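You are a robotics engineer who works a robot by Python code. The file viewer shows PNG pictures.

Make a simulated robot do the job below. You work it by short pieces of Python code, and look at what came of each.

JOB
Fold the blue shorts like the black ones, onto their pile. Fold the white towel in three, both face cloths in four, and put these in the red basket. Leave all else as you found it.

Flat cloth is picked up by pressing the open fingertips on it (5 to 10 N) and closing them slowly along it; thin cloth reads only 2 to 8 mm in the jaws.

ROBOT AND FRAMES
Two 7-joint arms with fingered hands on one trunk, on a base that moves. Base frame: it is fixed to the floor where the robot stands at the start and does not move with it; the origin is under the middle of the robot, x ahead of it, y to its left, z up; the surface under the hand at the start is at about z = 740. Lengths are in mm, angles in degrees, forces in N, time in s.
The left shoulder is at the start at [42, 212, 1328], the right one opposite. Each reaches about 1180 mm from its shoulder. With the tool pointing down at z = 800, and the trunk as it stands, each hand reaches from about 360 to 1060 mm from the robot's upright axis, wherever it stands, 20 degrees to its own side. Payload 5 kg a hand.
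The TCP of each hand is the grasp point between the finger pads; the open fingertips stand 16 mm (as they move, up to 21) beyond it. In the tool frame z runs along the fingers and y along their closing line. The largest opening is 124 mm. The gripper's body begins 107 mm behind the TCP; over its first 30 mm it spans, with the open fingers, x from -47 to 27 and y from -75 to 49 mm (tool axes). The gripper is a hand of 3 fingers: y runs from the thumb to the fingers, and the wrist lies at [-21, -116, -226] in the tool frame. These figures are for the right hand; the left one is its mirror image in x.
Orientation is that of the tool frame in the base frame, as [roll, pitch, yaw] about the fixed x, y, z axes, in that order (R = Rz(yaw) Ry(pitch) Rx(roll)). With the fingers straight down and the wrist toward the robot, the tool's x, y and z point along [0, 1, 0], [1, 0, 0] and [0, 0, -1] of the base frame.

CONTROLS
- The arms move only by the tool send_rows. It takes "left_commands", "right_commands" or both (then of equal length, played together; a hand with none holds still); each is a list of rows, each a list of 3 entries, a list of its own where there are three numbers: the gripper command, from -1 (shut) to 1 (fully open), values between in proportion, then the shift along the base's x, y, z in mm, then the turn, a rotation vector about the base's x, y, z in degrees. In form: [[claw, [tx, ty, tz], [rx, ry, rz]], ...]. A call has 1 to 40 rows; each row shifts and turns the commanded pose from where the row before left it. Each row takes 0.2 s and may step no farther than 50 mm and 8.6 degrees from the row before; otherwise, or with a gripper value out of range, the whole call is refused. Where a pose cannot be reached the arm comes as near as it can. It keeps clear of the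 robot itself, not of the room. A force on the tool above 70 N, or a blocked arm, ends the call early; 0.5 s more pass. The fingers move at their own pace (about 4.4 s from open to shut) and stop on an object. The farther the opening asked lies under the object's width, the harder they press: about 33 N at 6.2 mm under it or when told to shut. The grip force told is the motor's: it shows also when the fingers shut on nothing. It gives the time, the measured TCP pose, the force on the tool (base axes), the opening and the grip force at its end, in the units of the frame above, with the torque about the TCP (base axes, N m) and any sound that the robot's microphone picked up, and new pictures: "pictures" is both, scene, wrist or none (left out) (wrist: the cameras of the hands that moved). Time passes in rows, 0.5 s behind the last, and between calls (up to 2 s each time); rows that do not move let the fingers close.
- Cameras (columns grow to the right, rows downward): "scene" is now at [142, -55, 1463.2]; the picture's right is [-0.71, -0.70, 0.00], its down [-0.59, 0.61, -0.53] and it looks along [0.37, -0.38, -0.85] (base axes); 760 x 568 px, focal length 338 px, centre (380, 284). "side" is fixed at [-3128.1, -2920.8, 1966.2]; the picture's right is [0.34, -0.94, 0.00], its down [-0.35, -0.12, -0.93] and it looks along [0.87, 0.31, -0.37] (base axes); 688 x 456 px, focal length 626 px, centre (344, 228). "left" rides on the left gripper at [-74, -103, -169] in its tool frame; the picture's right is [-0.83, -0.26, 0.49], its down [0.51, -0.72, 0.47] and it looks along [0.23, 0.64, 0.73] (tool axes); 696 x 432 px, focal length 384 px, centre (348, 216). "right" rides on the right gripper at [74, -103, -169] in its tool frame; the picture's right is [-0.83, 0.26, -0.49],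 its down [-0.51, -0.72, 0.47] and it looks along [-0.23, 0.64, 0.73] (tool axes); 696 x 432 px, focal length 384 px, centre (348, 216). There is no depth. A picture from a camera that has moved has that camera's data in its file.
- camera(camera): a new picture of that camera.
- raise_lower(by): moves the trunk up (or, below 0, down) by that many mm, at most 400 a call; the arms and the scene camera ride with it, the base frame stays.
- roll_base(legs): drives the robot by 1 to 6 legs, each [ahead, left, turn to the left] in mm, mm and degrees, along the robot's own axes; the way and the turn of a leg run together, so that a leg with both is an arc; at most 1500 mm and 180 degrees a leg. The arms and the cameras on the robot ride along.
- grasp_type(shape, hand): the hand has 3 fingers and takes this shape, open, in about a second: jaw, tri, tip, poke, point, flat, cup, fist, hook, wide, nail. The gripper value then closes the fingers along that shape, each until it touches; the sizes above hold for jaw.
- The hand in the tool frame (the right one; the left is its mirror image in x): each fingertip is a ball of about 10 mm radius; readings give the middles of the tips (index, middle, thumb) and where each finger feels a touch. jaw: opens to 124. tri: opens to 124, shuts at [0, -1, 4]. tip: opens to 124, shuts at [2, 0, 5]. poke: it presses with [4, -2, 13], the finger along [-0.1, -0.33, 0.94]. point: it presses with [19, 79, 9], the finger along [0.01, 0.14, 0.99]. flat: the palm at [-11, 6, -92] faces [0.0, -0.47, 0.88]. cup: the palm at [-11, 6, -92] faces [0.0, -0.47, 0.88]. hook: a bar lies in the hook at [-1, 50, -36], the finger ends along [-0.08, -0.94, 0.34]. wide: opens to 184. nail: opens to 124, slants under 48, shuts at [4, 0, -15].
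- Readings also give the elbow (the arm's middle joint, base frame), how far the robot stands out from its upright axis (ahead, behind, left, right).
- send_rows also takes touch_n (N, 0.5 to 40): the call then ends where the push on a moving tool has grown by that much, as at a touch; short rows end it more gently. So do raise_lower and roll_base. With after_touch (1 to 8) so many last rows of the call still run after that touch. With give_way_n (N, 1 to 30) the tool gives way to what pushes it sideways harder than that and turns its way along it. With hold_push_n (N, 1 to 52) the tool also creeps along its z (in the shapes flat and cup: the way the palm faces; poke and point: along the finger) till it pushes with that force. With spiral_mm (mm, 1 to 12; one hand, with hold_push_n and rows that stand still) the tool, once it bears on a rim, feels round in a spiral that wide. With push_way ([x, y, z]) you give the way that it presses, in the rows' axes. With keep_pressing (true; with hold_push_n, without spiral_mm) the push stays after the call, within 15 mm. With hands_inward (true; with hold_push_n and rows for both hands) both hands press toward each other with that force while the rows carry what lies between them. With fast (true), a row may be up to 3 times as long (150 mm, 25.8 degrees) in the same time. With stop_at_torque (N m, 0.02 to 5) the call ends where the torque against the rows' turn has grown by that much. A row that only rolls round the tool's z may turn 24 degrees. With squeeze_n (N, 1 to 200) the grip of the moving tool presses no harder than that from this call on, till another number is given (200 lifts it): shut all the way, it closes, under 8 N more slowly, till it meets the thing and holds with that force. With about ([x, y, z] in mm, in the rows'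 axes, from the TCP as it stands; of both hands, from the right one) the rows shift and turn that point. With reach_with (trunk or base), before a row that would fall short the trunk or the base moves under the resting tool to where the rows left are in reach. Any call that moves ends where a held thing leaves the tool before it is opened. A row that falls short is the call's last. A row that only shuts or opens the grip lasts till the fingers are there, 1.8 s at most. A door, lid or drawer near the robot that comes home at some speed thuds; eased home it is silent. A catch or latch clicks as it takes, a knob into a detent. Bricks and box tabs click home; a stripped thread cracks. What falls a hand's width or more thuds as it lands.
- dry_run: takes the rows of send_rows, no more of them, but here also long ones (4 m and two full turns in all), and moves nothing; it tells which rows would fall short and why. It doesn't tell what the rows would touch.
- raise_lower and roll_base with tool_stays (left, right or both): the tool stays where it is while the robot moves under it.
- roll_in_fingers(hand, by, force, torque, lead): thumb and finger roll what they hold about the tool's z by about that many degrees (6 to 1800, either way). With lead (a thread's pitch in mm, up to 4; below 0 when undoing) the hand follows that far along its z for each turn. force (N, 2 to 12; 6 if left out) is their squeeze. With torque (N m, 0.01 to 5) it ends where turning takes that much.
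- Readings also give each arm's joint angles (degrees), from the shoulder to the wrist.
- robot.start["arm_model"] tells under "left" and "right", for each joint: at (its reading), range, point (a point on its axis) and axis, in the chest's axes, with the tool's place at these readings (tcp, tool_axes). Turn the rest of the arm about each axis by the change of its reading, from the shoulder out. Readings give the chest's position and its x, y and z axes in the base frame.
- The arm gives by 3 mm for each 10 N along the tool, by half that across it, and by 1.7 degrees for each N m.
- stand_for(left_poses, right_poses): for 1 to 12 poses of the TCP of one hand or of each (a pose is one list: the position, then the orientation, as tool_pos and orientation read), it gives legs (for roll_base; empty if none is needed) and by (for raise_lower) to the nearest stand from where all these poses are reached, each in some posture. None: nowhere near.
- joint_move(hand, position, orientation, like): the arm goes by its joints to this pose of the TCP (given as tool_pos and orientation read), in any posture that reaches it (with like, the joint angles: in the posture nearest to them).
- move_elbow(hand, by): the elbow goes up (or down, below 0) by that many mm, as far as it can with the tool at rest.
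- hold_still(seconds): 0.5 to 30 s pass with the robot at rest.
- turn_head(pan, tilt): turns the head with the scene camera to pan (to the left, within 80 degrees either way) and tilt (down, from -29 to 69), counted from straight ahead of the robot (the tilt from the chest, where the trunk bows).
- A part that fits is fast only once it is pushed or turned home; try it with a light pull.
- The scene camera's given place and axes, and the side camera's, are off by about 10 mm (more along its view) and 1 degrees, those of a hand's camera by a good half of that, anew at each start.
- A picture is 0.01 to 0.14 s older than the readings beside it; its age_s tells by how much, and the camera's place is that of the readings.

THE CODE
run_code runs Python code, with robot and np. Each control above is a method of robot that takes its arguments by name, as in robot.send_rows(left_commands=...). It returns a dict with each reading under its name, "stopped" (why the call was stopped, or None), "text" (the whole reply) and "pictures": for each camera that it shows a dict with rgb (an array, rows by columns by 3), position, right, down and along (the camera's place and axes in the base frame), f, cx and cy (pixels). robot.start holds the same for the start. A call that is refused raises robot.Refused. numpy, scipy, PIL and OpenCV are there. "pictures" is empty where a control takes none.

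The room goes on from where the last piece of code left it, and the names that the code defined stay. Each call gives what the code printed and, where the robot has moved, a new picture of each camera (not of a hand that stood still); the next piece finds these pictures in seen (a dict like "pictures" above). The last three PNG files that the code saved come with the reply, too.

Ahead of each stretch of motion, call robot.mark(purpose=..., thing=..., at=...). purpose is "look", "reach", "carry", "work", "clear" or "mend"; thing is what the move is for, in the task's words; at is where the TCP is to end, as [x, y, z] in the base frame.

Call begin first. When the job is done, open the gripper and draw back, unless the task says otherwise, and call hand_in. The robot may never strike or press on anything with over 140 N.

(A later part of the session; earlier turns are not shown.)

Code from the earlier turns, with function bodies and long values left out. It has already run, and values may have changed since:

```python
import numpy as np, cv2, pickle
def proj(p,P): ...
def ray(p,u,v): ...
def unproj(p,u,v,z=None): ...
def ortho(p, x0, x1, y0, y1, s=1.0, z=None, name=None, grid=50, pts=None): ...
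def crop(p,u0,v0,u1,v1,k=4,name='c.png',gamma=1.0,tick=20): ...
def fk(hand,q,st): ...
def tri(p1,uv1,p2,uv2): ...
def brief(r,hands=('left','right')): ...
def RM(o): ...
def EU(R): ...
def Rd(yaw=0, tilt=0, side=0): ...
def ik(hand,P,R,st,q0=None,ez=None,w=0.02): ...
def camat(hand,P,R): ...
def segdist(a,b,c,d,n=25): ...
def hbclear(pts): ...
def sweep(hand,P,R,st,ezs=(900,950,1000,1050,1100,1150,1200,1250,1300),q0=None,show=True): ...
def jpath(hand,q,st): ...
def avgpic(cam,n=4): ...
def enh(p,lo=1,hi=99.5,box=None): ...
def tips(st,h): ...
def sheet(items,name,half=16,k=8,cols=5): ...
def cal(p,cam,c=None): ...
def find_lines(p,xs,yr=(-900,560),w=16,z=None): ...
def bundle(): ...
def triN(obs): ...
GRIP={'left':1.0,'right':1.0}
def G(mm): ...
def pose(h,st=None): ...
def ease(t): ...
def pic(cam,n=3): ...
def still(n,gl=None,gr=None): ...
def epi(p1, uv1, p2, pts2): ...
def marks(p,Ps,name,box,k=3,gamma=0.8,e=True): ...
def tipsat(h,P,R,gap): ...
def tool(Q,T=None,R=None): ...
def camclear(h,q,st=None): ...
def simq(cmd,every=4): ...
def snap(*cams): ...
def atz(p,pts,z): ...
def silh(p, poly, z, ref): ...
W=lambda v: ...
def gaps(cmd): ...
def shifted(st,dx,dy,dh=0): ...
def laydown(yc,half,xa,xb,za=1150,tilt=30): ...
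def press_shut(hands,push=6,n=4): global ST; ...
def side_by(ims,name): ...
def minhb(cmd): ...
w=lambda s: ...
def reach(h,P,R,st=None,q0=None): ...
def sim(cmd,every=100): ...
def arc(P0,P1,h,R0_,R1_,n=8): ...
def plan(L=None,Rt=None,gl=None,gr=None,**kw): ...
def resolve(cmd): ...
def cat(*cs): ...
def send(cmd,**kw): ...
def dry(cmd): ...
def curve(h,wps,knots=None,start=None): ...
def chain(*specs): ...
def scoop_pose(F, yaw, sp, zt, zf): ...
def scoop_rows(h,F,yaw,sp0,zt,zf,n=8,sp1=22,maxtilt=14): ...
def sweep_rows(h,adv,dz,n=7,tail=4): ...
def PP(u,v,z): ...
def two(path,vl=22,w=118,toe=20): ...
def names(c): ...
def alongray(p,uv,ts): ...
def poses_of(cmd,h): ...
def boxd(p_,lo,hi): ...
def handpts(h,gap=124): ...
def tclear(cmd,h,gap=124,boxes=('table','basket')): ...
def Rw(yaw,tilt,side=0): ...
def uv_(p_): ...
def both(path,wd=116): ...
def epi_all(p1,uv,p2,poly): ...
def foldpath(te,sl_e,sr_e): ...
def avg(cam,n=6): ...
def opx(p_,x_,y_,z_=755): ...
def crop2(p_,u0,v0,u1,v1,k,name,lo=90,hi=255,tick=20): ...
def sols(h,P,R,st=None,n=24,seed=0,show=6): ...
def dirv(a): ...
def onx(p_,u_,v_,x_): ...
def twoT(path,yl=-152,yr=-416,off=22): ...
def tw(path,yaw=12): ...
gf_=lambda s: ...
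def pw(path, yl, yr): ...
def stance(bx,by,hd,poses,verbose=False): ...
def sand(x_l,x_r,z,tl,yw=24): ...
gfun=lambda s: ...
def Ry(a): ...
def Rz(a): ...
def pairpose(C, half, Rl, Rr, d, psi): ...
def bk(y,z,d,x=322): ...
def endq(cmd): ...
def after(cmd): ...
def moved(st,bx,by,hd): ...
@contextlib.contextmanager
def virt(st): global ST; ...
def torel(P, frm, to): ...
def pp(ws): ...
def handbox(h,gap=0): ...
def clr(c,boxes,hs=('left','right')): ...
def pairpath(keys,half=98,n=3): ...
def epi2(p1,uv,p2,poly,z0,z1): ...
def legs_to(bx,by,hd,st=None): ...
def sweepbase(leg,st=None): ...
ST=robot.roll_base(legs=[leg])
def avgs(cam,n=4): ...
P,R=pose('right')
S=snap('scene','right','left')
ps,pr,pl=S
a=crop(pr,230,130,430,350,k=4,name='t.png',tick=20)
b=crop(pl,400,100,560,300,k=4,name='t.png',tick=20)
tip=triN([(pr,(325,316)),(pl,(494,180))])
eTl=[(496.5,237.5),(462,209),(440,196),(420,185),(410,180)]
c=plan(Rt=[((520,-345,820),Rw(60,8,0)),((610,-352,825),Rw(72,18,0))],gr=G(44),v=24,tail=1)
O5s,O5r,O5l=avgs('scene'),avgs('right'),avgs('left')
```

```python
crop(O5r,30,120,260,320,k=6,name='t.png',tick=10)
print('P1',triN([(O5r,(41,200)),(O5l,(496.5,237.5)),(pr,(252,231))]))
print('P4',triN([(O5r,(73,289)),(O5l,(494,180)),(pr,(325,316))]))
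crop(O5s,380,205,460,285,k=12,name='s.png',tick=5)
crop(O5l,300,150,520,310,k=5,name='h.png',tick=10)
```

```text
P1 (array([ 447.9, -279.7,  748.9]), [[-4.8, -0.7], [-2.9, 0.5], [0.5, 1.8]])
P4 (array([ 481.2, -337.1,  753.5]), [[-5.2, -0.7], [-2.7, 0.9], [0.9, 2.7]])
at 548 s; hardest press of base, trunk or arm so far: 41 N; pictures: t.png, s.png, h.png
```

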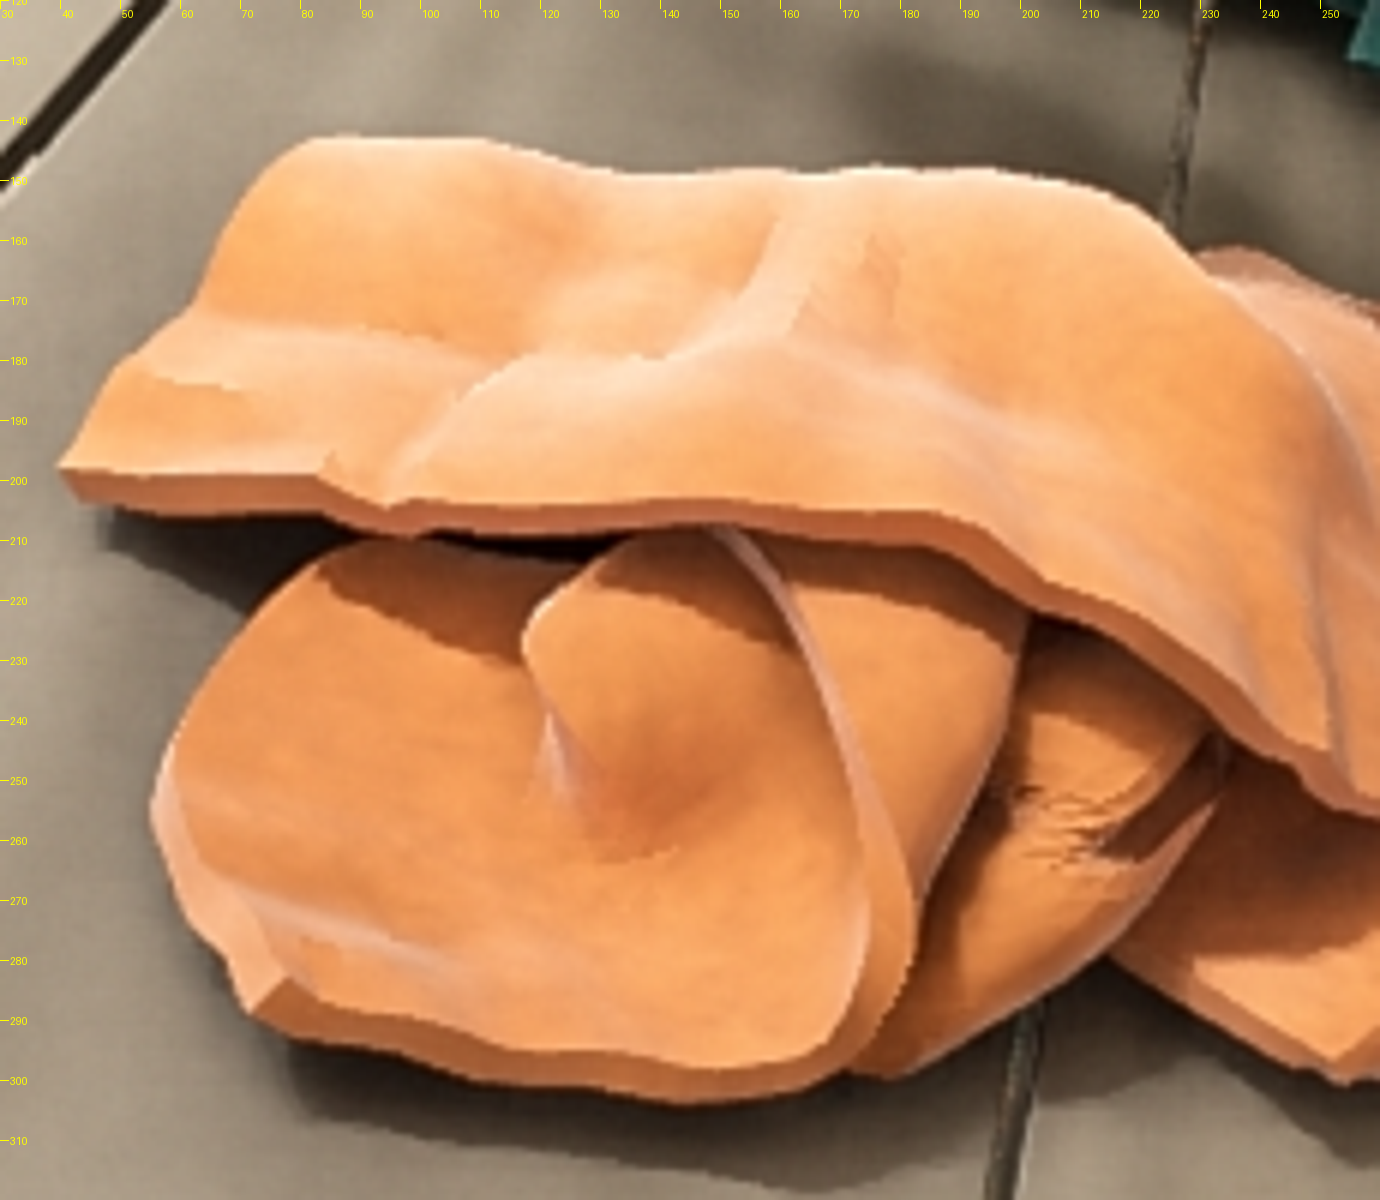

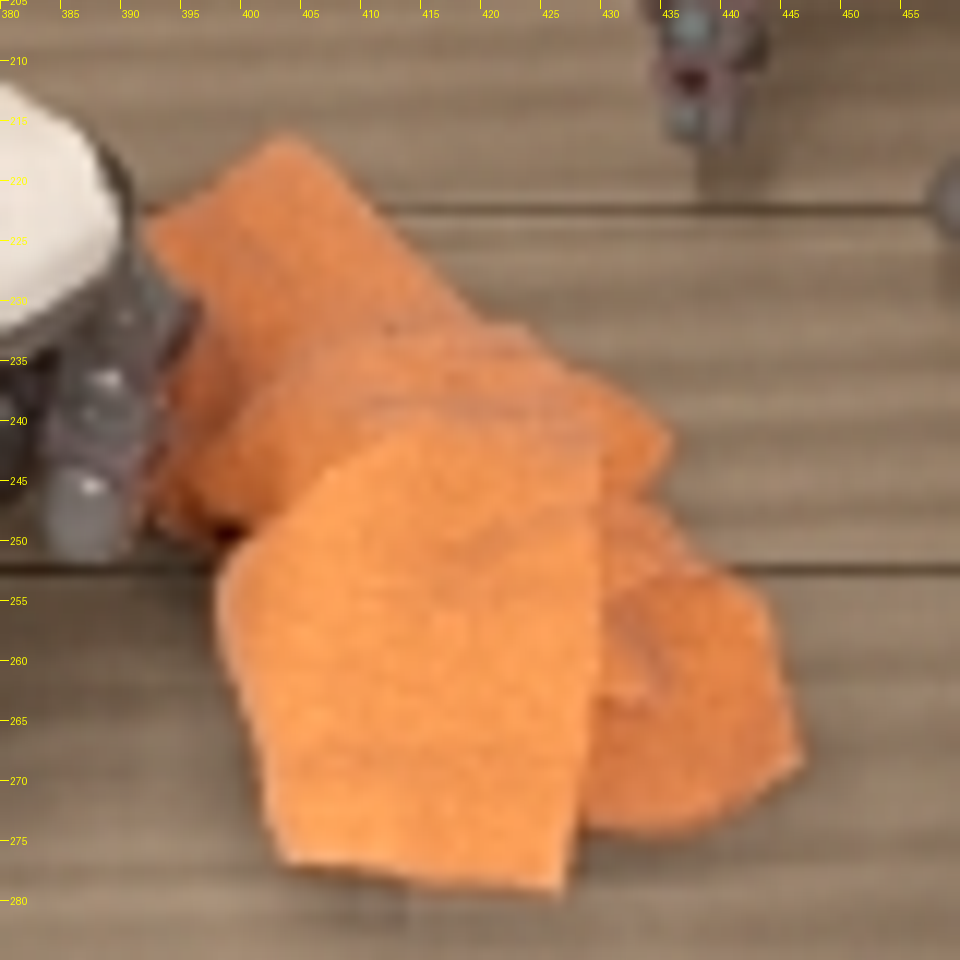

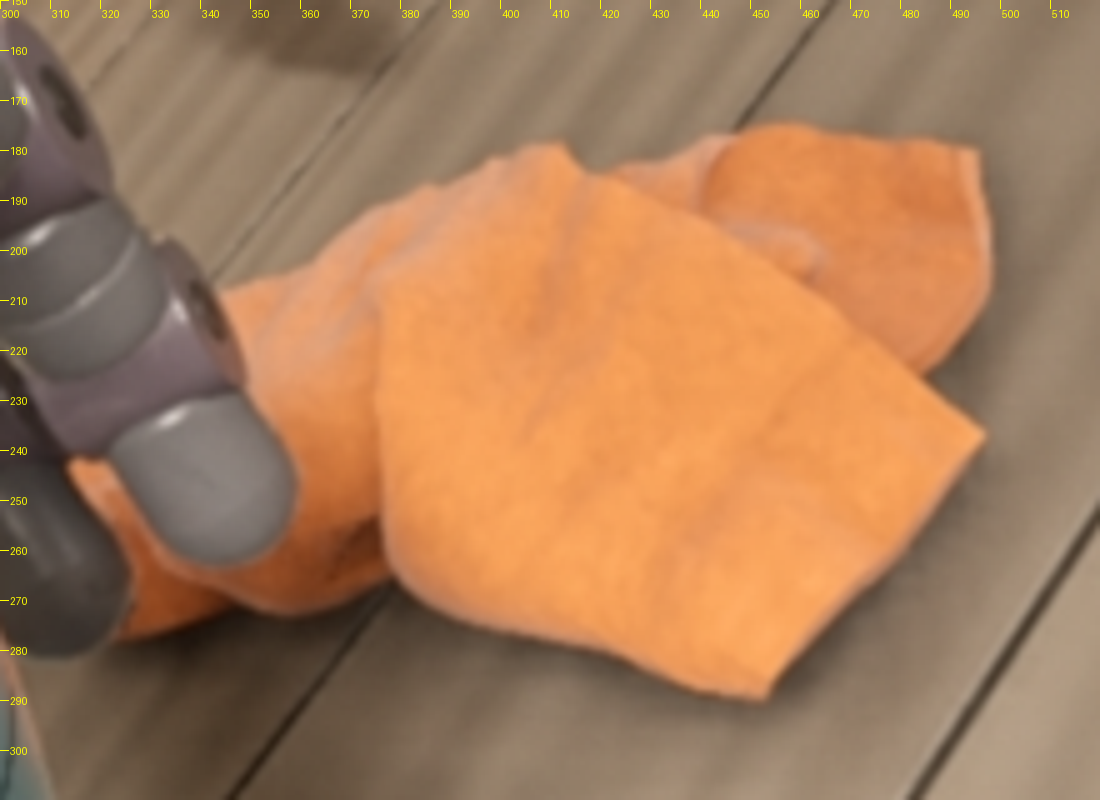

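```python
eS=[(426.7,279),(428.7,268),(430,255),(430,243),(427.5,236),(423.5,232),(419,230.5),(411,222),(404,216)]
eL=[(497,237),(480,224),(462,209),(440,195),(420,186),(412,179),(398,182),(378,191),(360,203),(344,208)]
E=[]
for uv in [(41,198),(83,199),(95,204),(120,204),(148,203),(186,205),(203,217),(232,235),(252,247),(277,256),(298,263),(320,265),(350,255)]:
    a=epi2(O5r,uv,O5s,eS,738,810);b=epi2(O5r,uv,O5l,eL,738,810);print(uv,a,b);E.append(a[0])
print('len',np.linalg.norm(np.diff(np.array(E),axis=0),axis=1).sum())
for h,P,Rs in (('left',(490,-275,775),[(60,15,-20),(70,10,-25),(80,5,-25),(80,20,-10)]),('right',(490,-275,775),[(-70,10,20),(-80,5,25),(90,15,0),(70,15,0)]),('right',(655,-250,765),[(120,5,0),(-12,0,0),(-40,0,10)]),('left',(655,-240,765),[(-12,0,0),(-50,0,0)])):
    for a in Rs: print(a,end='');reach(h,P,Rw(*a))
```

```text
(41, 198) ([450.0, -281.0, 752.0], np.float64(0.0)) ([451.0, -282.0, 754.0], np.float64(0.2))
(83, 199) ([470.0, -286.0, 766.0], np.float64(0.0)) ([470.0, -286.0, 766.0], np.float64(0.1))
(95, 204) ([477.0, -287.0, 766.0], np.float64(0.1)) ([477.0, -289.0, 768.0], np.float64(0.2))
(120, 204) ([488.0, -289.0, 774.0], np.float64(0.1)) ([488.0, -290.0, 774.0], np.float64(0.2))
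(148, 203) ([501.0, -291.0, 782.0], np.float64(0.1)) ([501.0, -291.0, 782.0], np.float64(0.3))
(186, 205) ([520.0, -292.0, 792.0], np.float64(0.1)) ([520.0, -291.0, 790.0], np.float64(0.1))
(203, 217) ([531.0, -294.0, 788.0], np.float64(0.0)) ([531.0, -295.0, 790.0], np.float64(0.2))
(232, 235) ([552.0, -295.0, 782.0], np.float64(0.0)) ([552.0, -296.0, 784.0], np.float64(0.1))
(252, 247) ([568.0, -295.0, 777.0], np.float64(0.0)) ([568.0, -295.0, 778.0], np.float64(0.2))
(277, 256) ([589.0, -291.0, 772.0], np.float64(0.1)) ([590.0, -288.0, 770.0], np.float64(0.1))
(298, 263) ([611.0, -282.0, 763.0], np.float64(0.0)) ([613.0, -278.0, 760.0], np.float64(0.1))
(320, 265) ([638.0, -267.0, 754.0], np.float64(0.1)) ([639.0, -266.0, 752.0], np.float64(0.0))
(350, 255) ([672.0, -245.0, 756.0], np.float64(0.1)) ([662.0, -257.0, 766.0], np.float64(15.8))
len 253.21697807848133
(60, 15, -20)   left [ 490 -275  775] [ 55.  -3. -62.  71. -24. -98. 117.] err 0.0 0.0 elb [ 74.  -3. 957.] wr [ 323. -369.  943.] cam 70 hb 752
(70, 10, -25)   left [ 490 -275  775] [  54.   -5.  -59.   69.  -24. -100.  126.] err 0.0 0.0 elb [ 71. -17. 957.] wr [ 332. -375.  947.] cam 78 hb 751
(80, 5, -25)   left [ 490 -275  775] [  56.   -7.  -56.   65.  -20. -104.  134.] err 0.0 0.0 elb [ 79. -38. 968.] wr [ 354. -385.  960.] cam 87 hb 755
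(80, 20, -10)   left [ 490 -275  775] [  67.  -16.  -67.   40.  -10. -112.  129.] err 0.0 0.0 elb [ 124. -114. 1045.] wr [ 399. -445.  941.] cam 92 hb 738
(-70, 10, 20)   right [ 490 -275  775] [  31.  -22.   -0.   88.  118.   69. -100.] err 0.0 0.0 elb [ -92. -187.  904.] wr [ 348. -168.  956.] cam 44 hb 661
(-80, 5, 25)   right [ 490 -275  775] [ 32. -22.  -0.  87. 119.  73. -89.] err 0.0 0.0 elb [ -85. -187.  907.] wr [ 354. -165.  959.] cam 31 hb 661
(90, 15, 0)   right [ 490 -275  775] [ 65.  30. -55.  61. 106. -67. -83.] err 0.0 0.0 elb [ 100. -585. 1052.] wr [ 511. -445.  963.] cam 37 hb 449
(70, 15, 0)   right [ 490 -275  775] [ 60.  36. -55.  75.  98. -48. -61.] err 0.0 0.0 elb [  57. -628. 1040.] wr [ 452. -442.  963.] cam 57 hb 393
(120, 5, 0)   right [ 655 -250  765] [  86.    3.  -71.    9.  106.  -85. -121.] err 76.3 6.9 elb [ 223. -363. 1165.] wr [ 640. -357. 1015.] cam 44 hb 634
(-12, 0, 0)   right [ 655 -250  765] [ 65.  11. -46.  56.  12. -62.  47.] err 0.0 0.0 elb [ 139. -437. 1025.] wr [ 537. -247.  990.] cam 85 hb 588
(-40, 0, 10)   right [ 655 -250  765] [ 84. -10. -99.   3.  59. -46.  77.] err 65.8 4.2 elb [ 198. -257. 1137.] wr [ 602. -202.  965.] cam 51 hb 659
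(-12, 0, 0)   left [ 655 -240  765] [ 73.   2. -60.  45.  29. -50.  32.] err 0.0 0.0 elb [ 180.   40. 1071.] wr [ 546. -195.  991.] cam 96 hb 1015
(-50, 0, 0)   left [ 655 -240  765] [ 76.  -2. -47.  28.  60. -48. -37.] err 0.0 0.0 elb [ 193.    9. 1097.] wr [ 597. -138.  991.] cam 58 hb 1027
at 548 s; hardest press of base, trunk or arm so far: 41 N; pictures: none, as the robot has not moved
```

```python
print([unproj(O5s,404,215.7,z).round() for z in (750,756)],[unproj(O5s,392,224,z).round() for z in (750,760)])
P5=np.array([686.,-233.]);d_=dirv(-14)[:2];T=P5-24*d_
robot.mark(purpose="reach",thing="orange face cloth",at=[*T.round().tolist(),815])
c=plan(L=[((560,-195,880),Rw(-24,6,0)),((*T,815),Rw(-14,0,0))],Rt=[((560,-400,860),Rw(55,14,4)),((500,-440,880),Rw(35,10,8))],gl=G(60),gr=G(44),v=34,tail=1)
if sim(c,6): send(c)
O6s,O6r,O6l=avgs('scene'),avgs('right'),avgs('left')
crop(O6l,300,150,520,400,k=5,name='h.png',tick=20)
```

```text
[array([ 694., -234.,  750.]), array([ 687., -234.,  756.])] [array([ 658., -196.,  750.]), array([ 648., -195.,  760.])]
   left 5 [ 565. -197.  880.] [ 69.  21. -59.  83.  32. -60.  31.] elb [ 142.  197. 1054.]
   right 5 [ 549. -409.  865.] [ 66.  44. -53.  73.  99. -48. -46.] elb [  54. -684. 1101.]
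   left 11 [ 663. -227.  815.] [ 75.   5. -60.  50.  32. -54.  29.] elb [ 188.   65. 1085.]
   right 11 [ 500. -440.  880.] [ 63.  54. -56.  88.  85. -40. -15.] elb [  -0. -741. 1128.]
  rows 12 {'err': 0, 'hb': 265, 'arms': 129, 'cam': 44, 'low': 210}
t 550.7 stopped: None | base [-271.0, -161.4, -0.2] chest [-247.1, -157.4, 1332.7]
  left pos [661.9, -227.4, 814.9] ori [179.9, 0.1, 75.7] F [-0.3, -0.2, 0.0] gap 58.5 gf 0.0 elb [187.0, 65.1, 1084.1] q [75.0, 5.2, -59.0, 49.9, 31.8, -53.6, 28.3]
  right pos [499.7, -439.9, 879.4] ori [170.3, -7.6, 126.6] F [0.1, 0.3, -0.1] gap 43.7 gf 0.1 elb [1.1, -740.9, 1128.9] q [63.5, 54.2, -56.3, 88.2, 84.6, -40.6, -15.3]
  > left joints allow a turn about the tool's z of: [50.0, -60.0]
  > right joints allow a turn about the tool's z of: [180.0, -150.0]
  > hardest press of base, trunk or arm so far: 41 N
  > stops so far: 1
at 551 s; hardest press of base, trunk or arm so far: 41 N; pictures: scene, right, left, side, h.png
```

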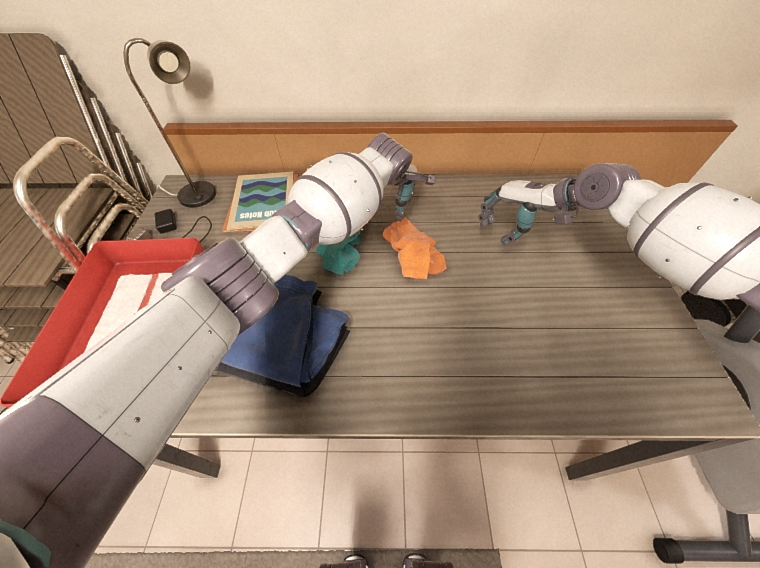

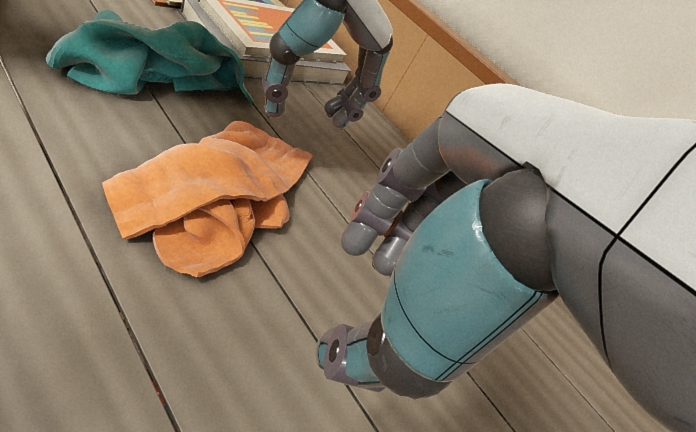

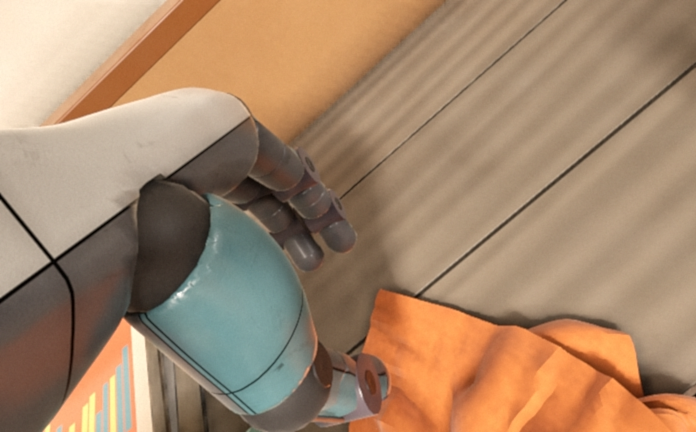

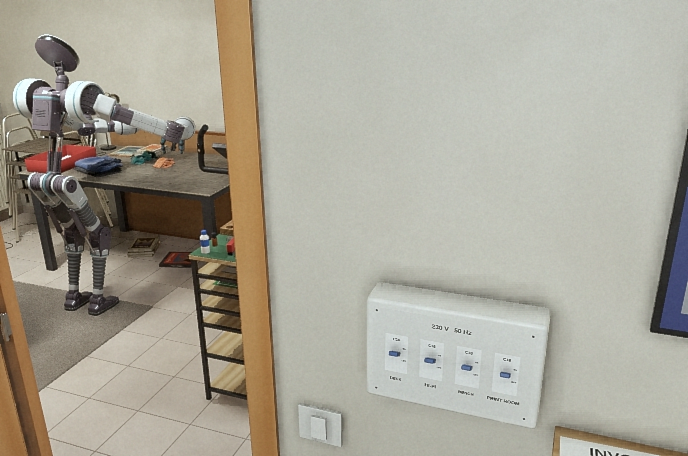

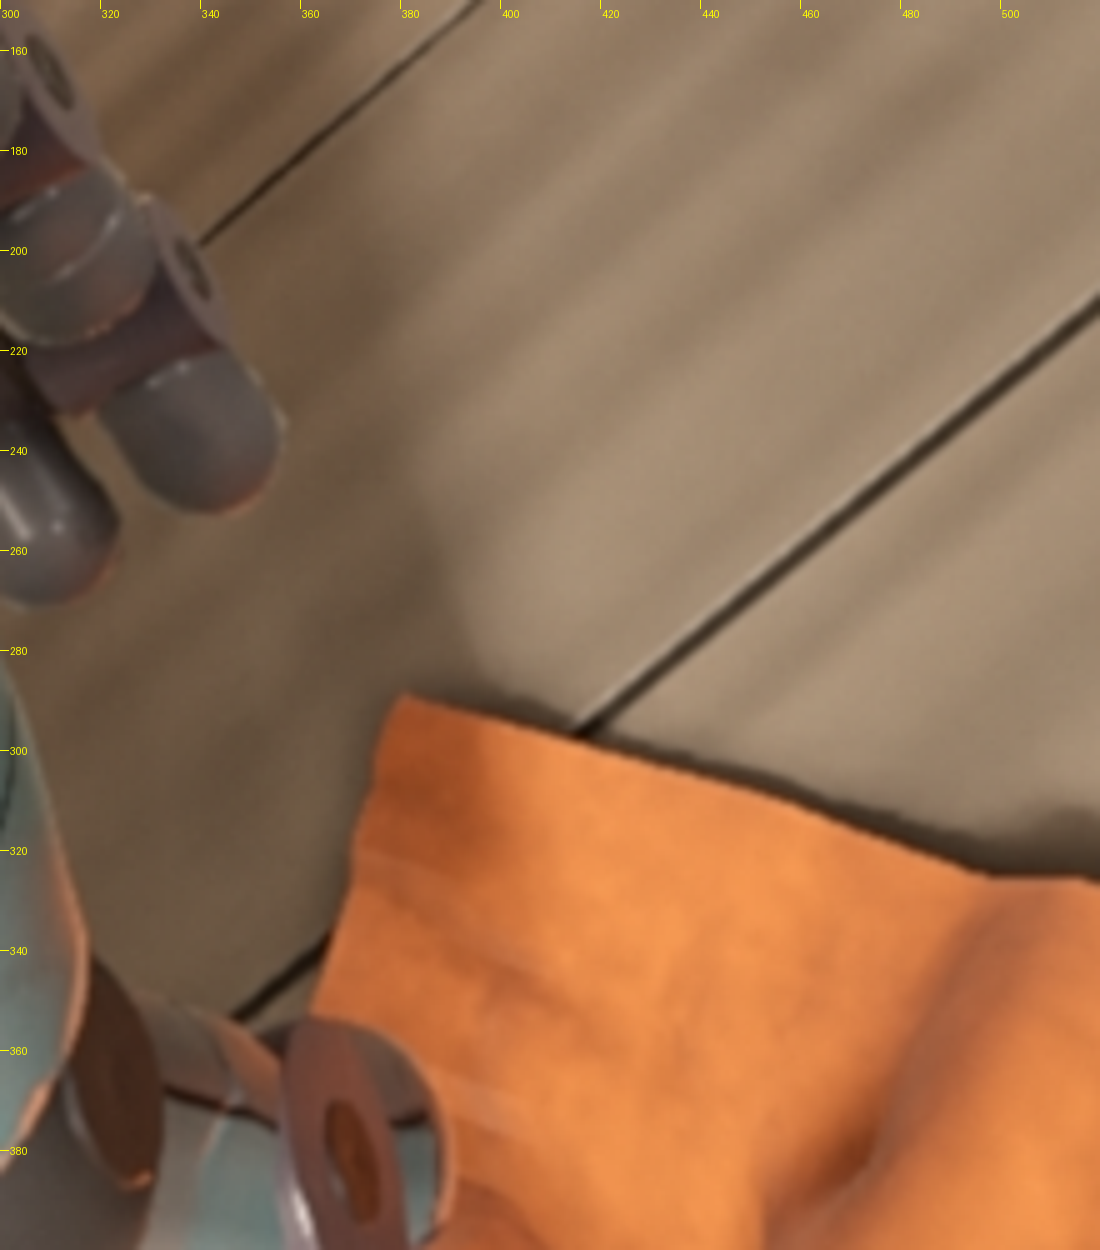

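```python
ps=snap('scene','right','left')
A0s,A0r,A0l=ps
from PIL import Image
print(pose('left'),pose('right'))
Image.fromarray(A0s['rgb']).resize((1520,1136),Image.LANCZOS).save('s.png')
Image.fromarray(A0l['rgb']).resize((1392,864),Image.LANCZOS).save('l.png')
Image.fromarray(A0r['rgb']).resize((1392,864),Image.LANCZOS).save('r.png')
```

```text
(array([ 661.9, -227.4,  814.9]), array([[ 0.24699864,  0.96901501,  0.00126016],
       [ 0.96901426, -0.24699568, -0.00212234],
       [-0.00174533,  0.00174533, -0.99999695]])) (array([ 499.7, -439.9,  879.4]), array([[-0.59098736,  0.80462612,  0.05753902],
       [ 0.79576516,  0.56981111,  0.20511733],
       [ 0.13225639,  0.16700929, -0.9770446 ]]))
at 551 s; hardest press of base, trunk or arm so far: 41 N; pictures: s.png, l.png, r.png
```

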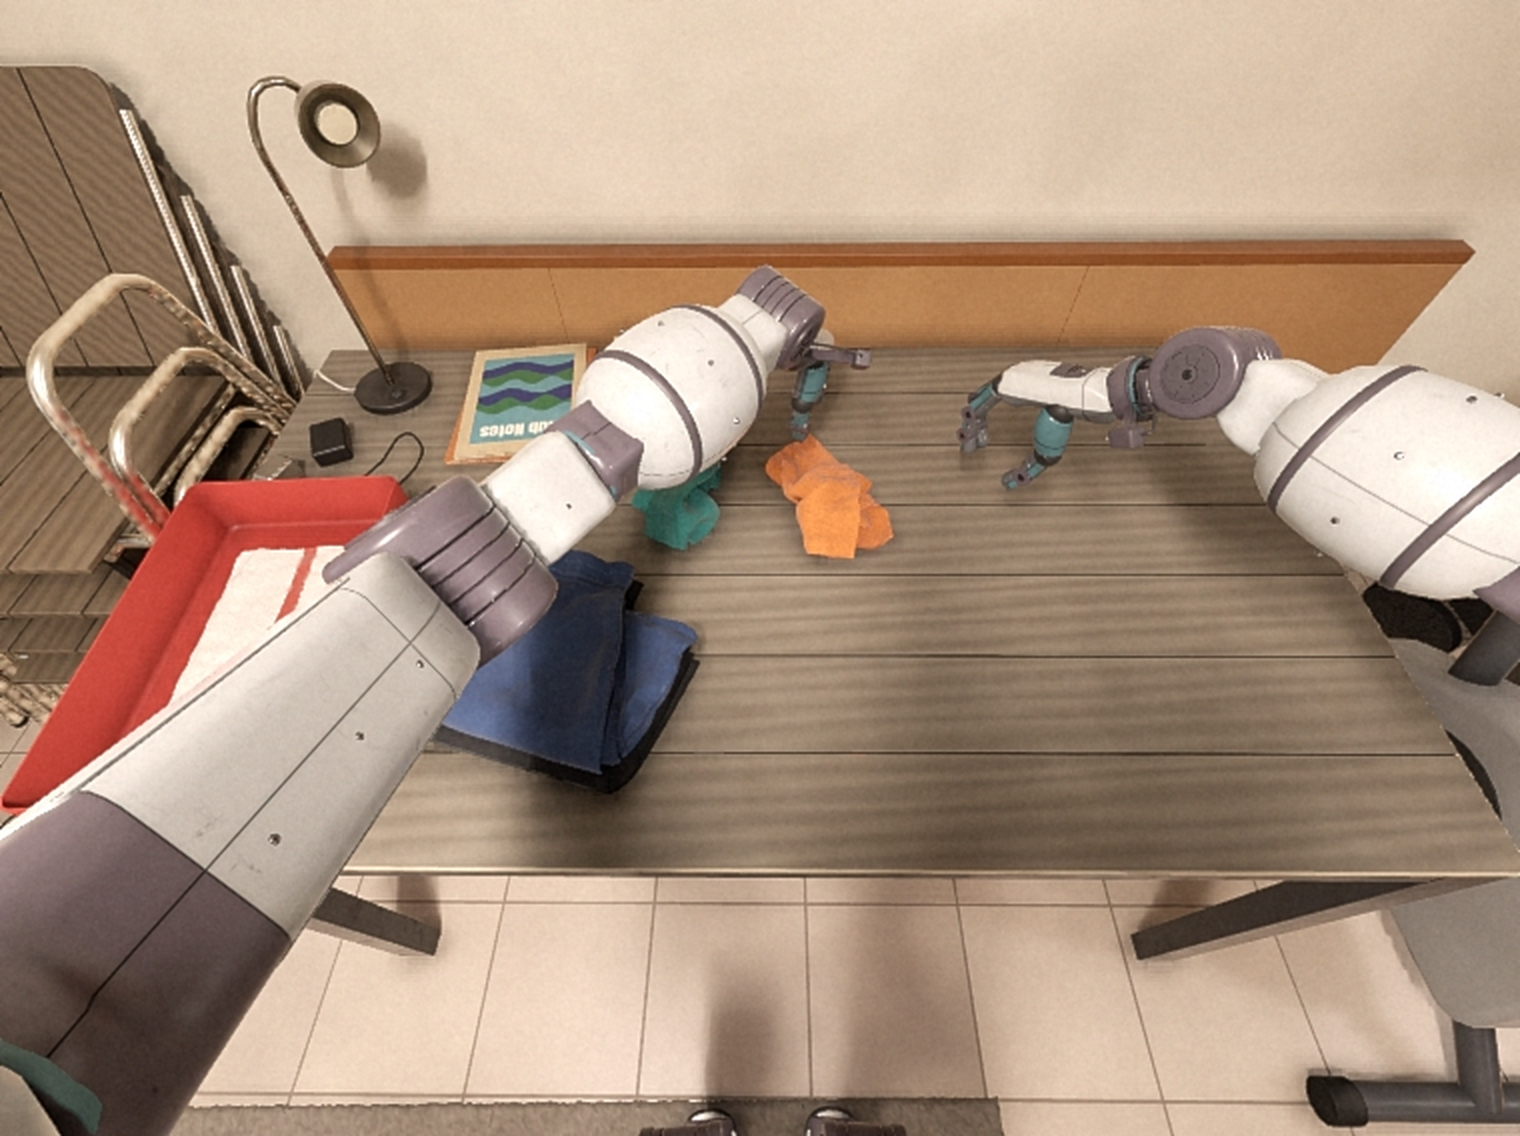

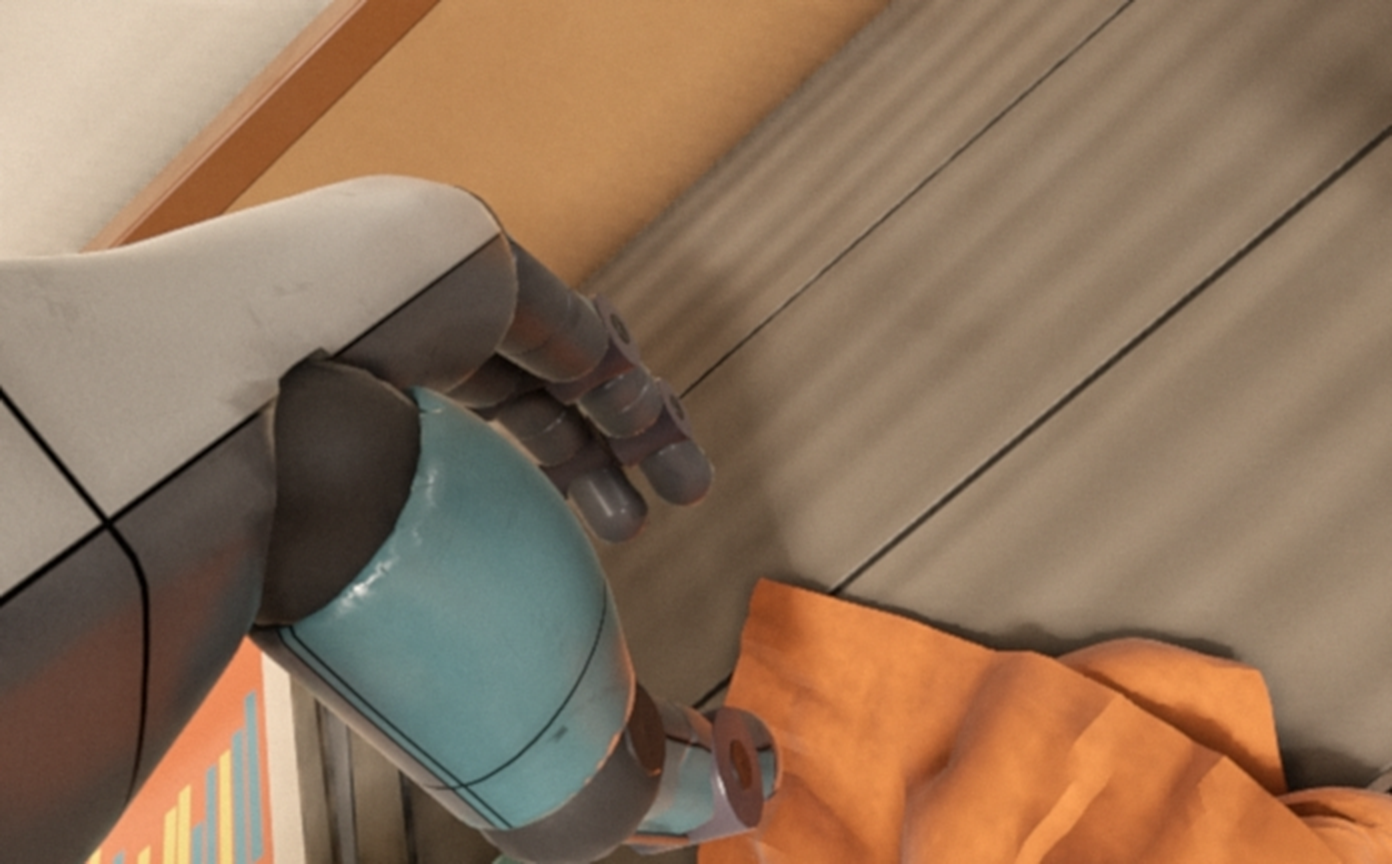

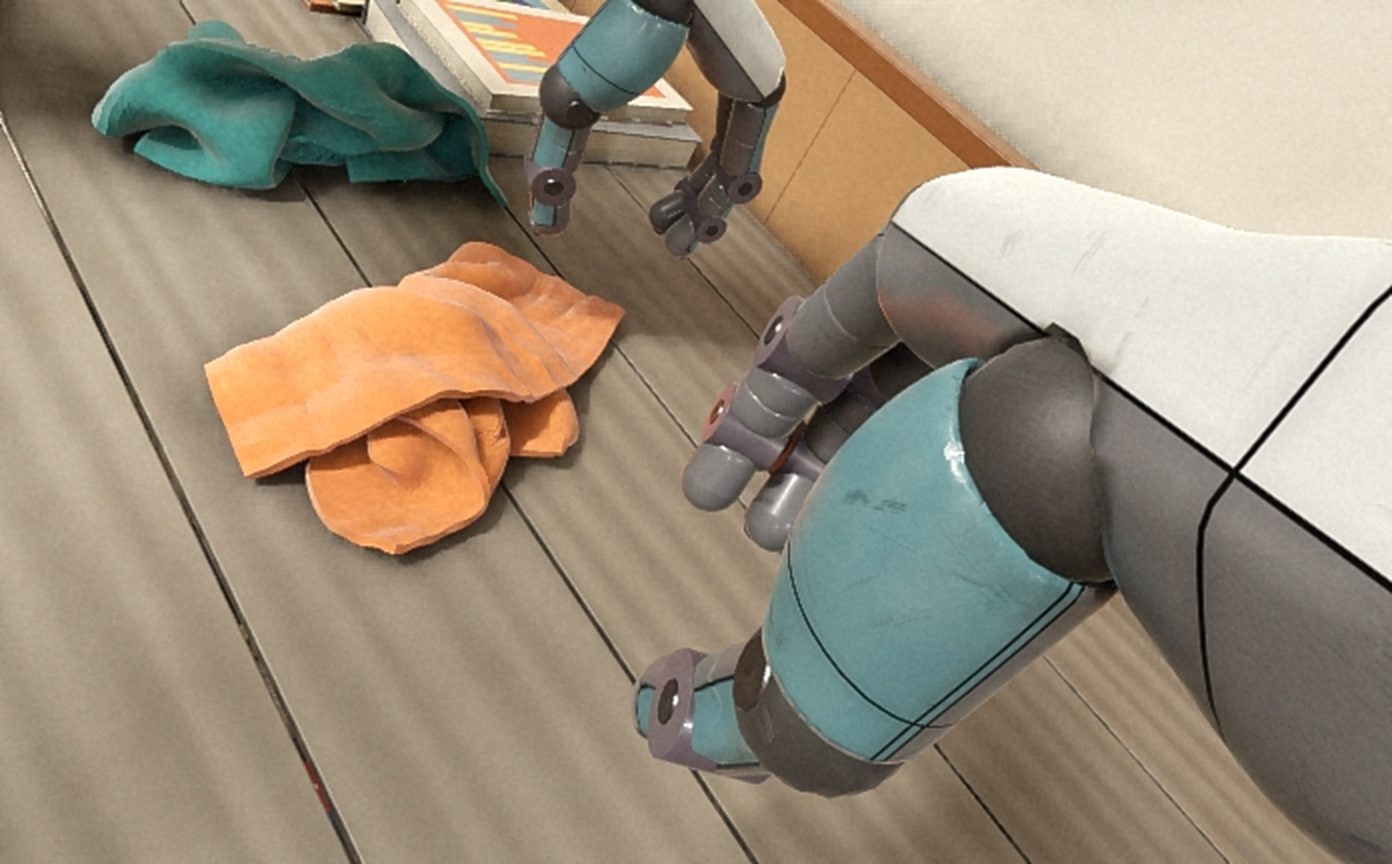

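```python
Q5,res=triN([(A0l,(380.5,289)),(A0r,(312.3,155.5)),(A0s,(405,217.5))]);print(Q5,res)
print(triN([(A0l,(380.5,289)),(A0r,(312.3,155.5))]))
print(ST['left_fingertips'])
Pl,Rl=pose('left')
tips=tipsat('left',Pl*[1,1,0]+[0,0,761],Rl,59)
print(np.round(tips))
a=ortho(A0l,560,760,-340,-140,4,z=752,grid=20,pts=tips)
b=ortho(A0r,560,760,-340,-140,4,z=752,grid=20,pts=tips)
side_by([a,b],'o.png')
crop(A0r,90,100,330,290,k=6,name='c.png')
```

```text
[ 681.9 -236.9  757.6] [[-0.2, 4.6], [0.3, 1.6], [0.2, -1.0]]
(array([ 680. , -238.8,  762.3]), [[0.3, 2.6], [1.3, 0.0]])
[[-7.5, 39.2, 5.7], [15.2, 39.9, 4.4], [0.3, -40.8, 2.1]]
[[ 698. -246.  757.]
 [ 704. -222.  756.]
 [ 624. -218.  758.]]
at 551 s; hardest press of base, trunk or arm so far: 41 N; pictures: o.png, c.png
```

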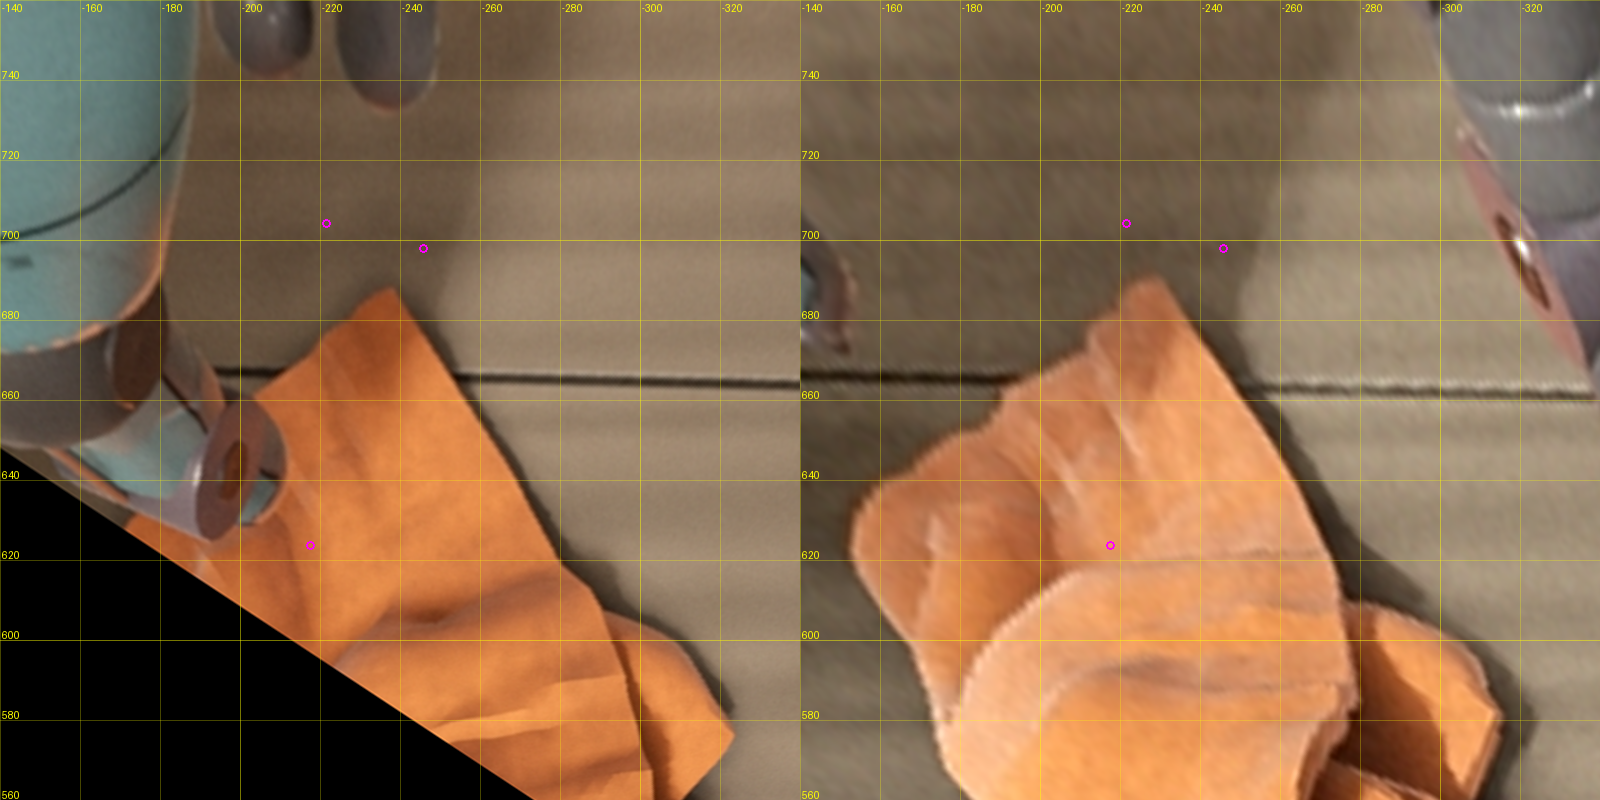

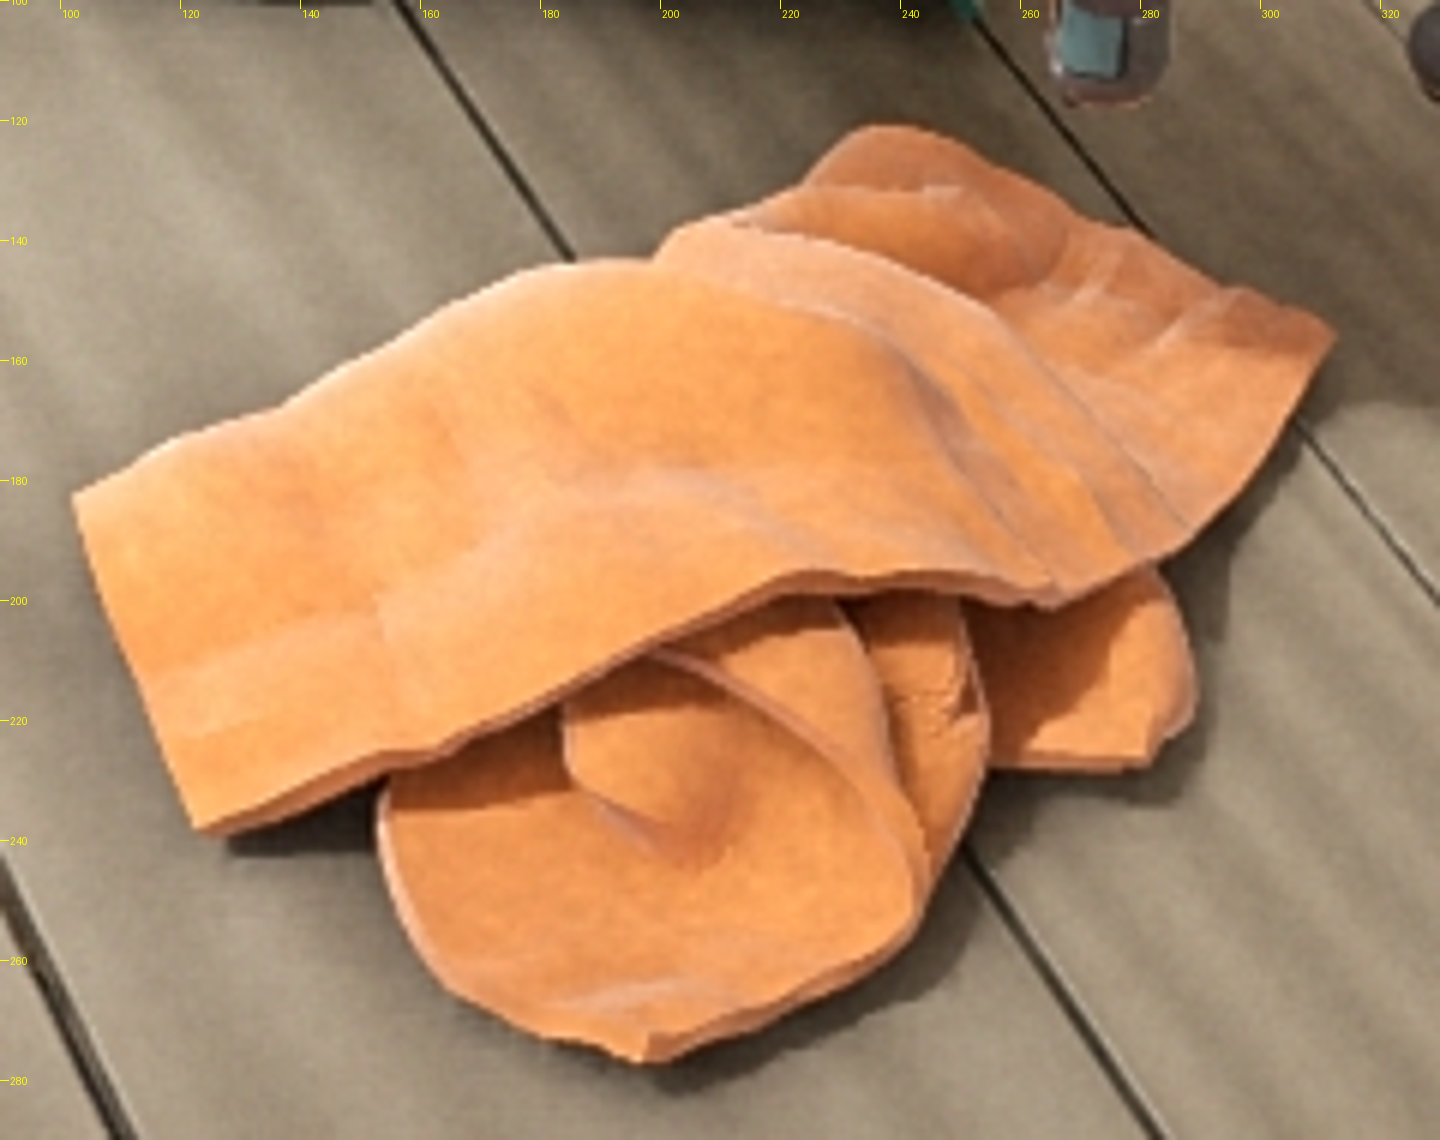

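```python
robot.mark(purpose='reach',thing='orange face cloth',at=[661,-232,761])
c=plan(L=[([661,-232,772],Rw(-14,0,0))],v=25)
send(c)
ST=robot.send_rows(left_commands=[[GRIP['left'],[0,0,-3],[0,0,0]]]*6,touch_n=4)
brief(ST,['left']);print(ST['left_fingertips'])
A1s,A1r,A1l=snap('scene','right','left')
crop(A1r,200,90,400,240,k=6,name='c.png')
crop(A1l,230,140,480,380,k=4,name='d.png')
```

```text
t 551.6 stopped: None | base [-271.0, -161.4, -0.2] chest [-246.9, -157.9, 1332.7]
  left pos [661.1, -232.4, 771.9] ori [179.9, 0.1, 76.2] F [-0.3, 0.0, 0.1] gap 58.5 gf 0.1 elb [181.1, 44.0, 1073.9] q [73.6, 2.7, -59.0, 44.2, 30.4, -49.1, 28.0]
  > left joints allow a turn about the tool's z of: [40.0, -50.0]
  > hardest press of base, trunk or arm so far: 41 N
  > stops so far: 1
t 553.5 stopped: stopped in row 6 (left hand): the force on the tool changed by as much as was asked; the commanded pose now lies on the row's line, as far along as the tool got | base [-271.0, -161.4, -0.2] chest [-247.5, -157.6, 1332.6]
  left pos [660.8, -232.1, 758.8] ori [-179.9, 0.1, 76.2] F [-0.2, -0.5, 2.5] gap 59.6 gf 0.1 elb [180.1, 36.0, 1072.0] q [73.4, 1.8, -58.8, 41.7, 30.4, -47.6, 27.2]
  > left joints allow a turn about the tool's z of: [30.0, -50.0]
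  > hardest press of base, trunk or arm so far: 41 N
  > stops so far: 1
  > stopped in row 6 (left hand): the force on the tool changed by as much as was asked; the commanded pose now lies on the row's line, as far along as the tool got
[[-7.5, 39.2, 5.7], [15.2, 39.9, 4.4], [1.0, -40.8, 4.3]]
at 553 s; hardest press of base, trunk or arm so far: 41 N; pictures: scene, left, side, c.png, d.png
```

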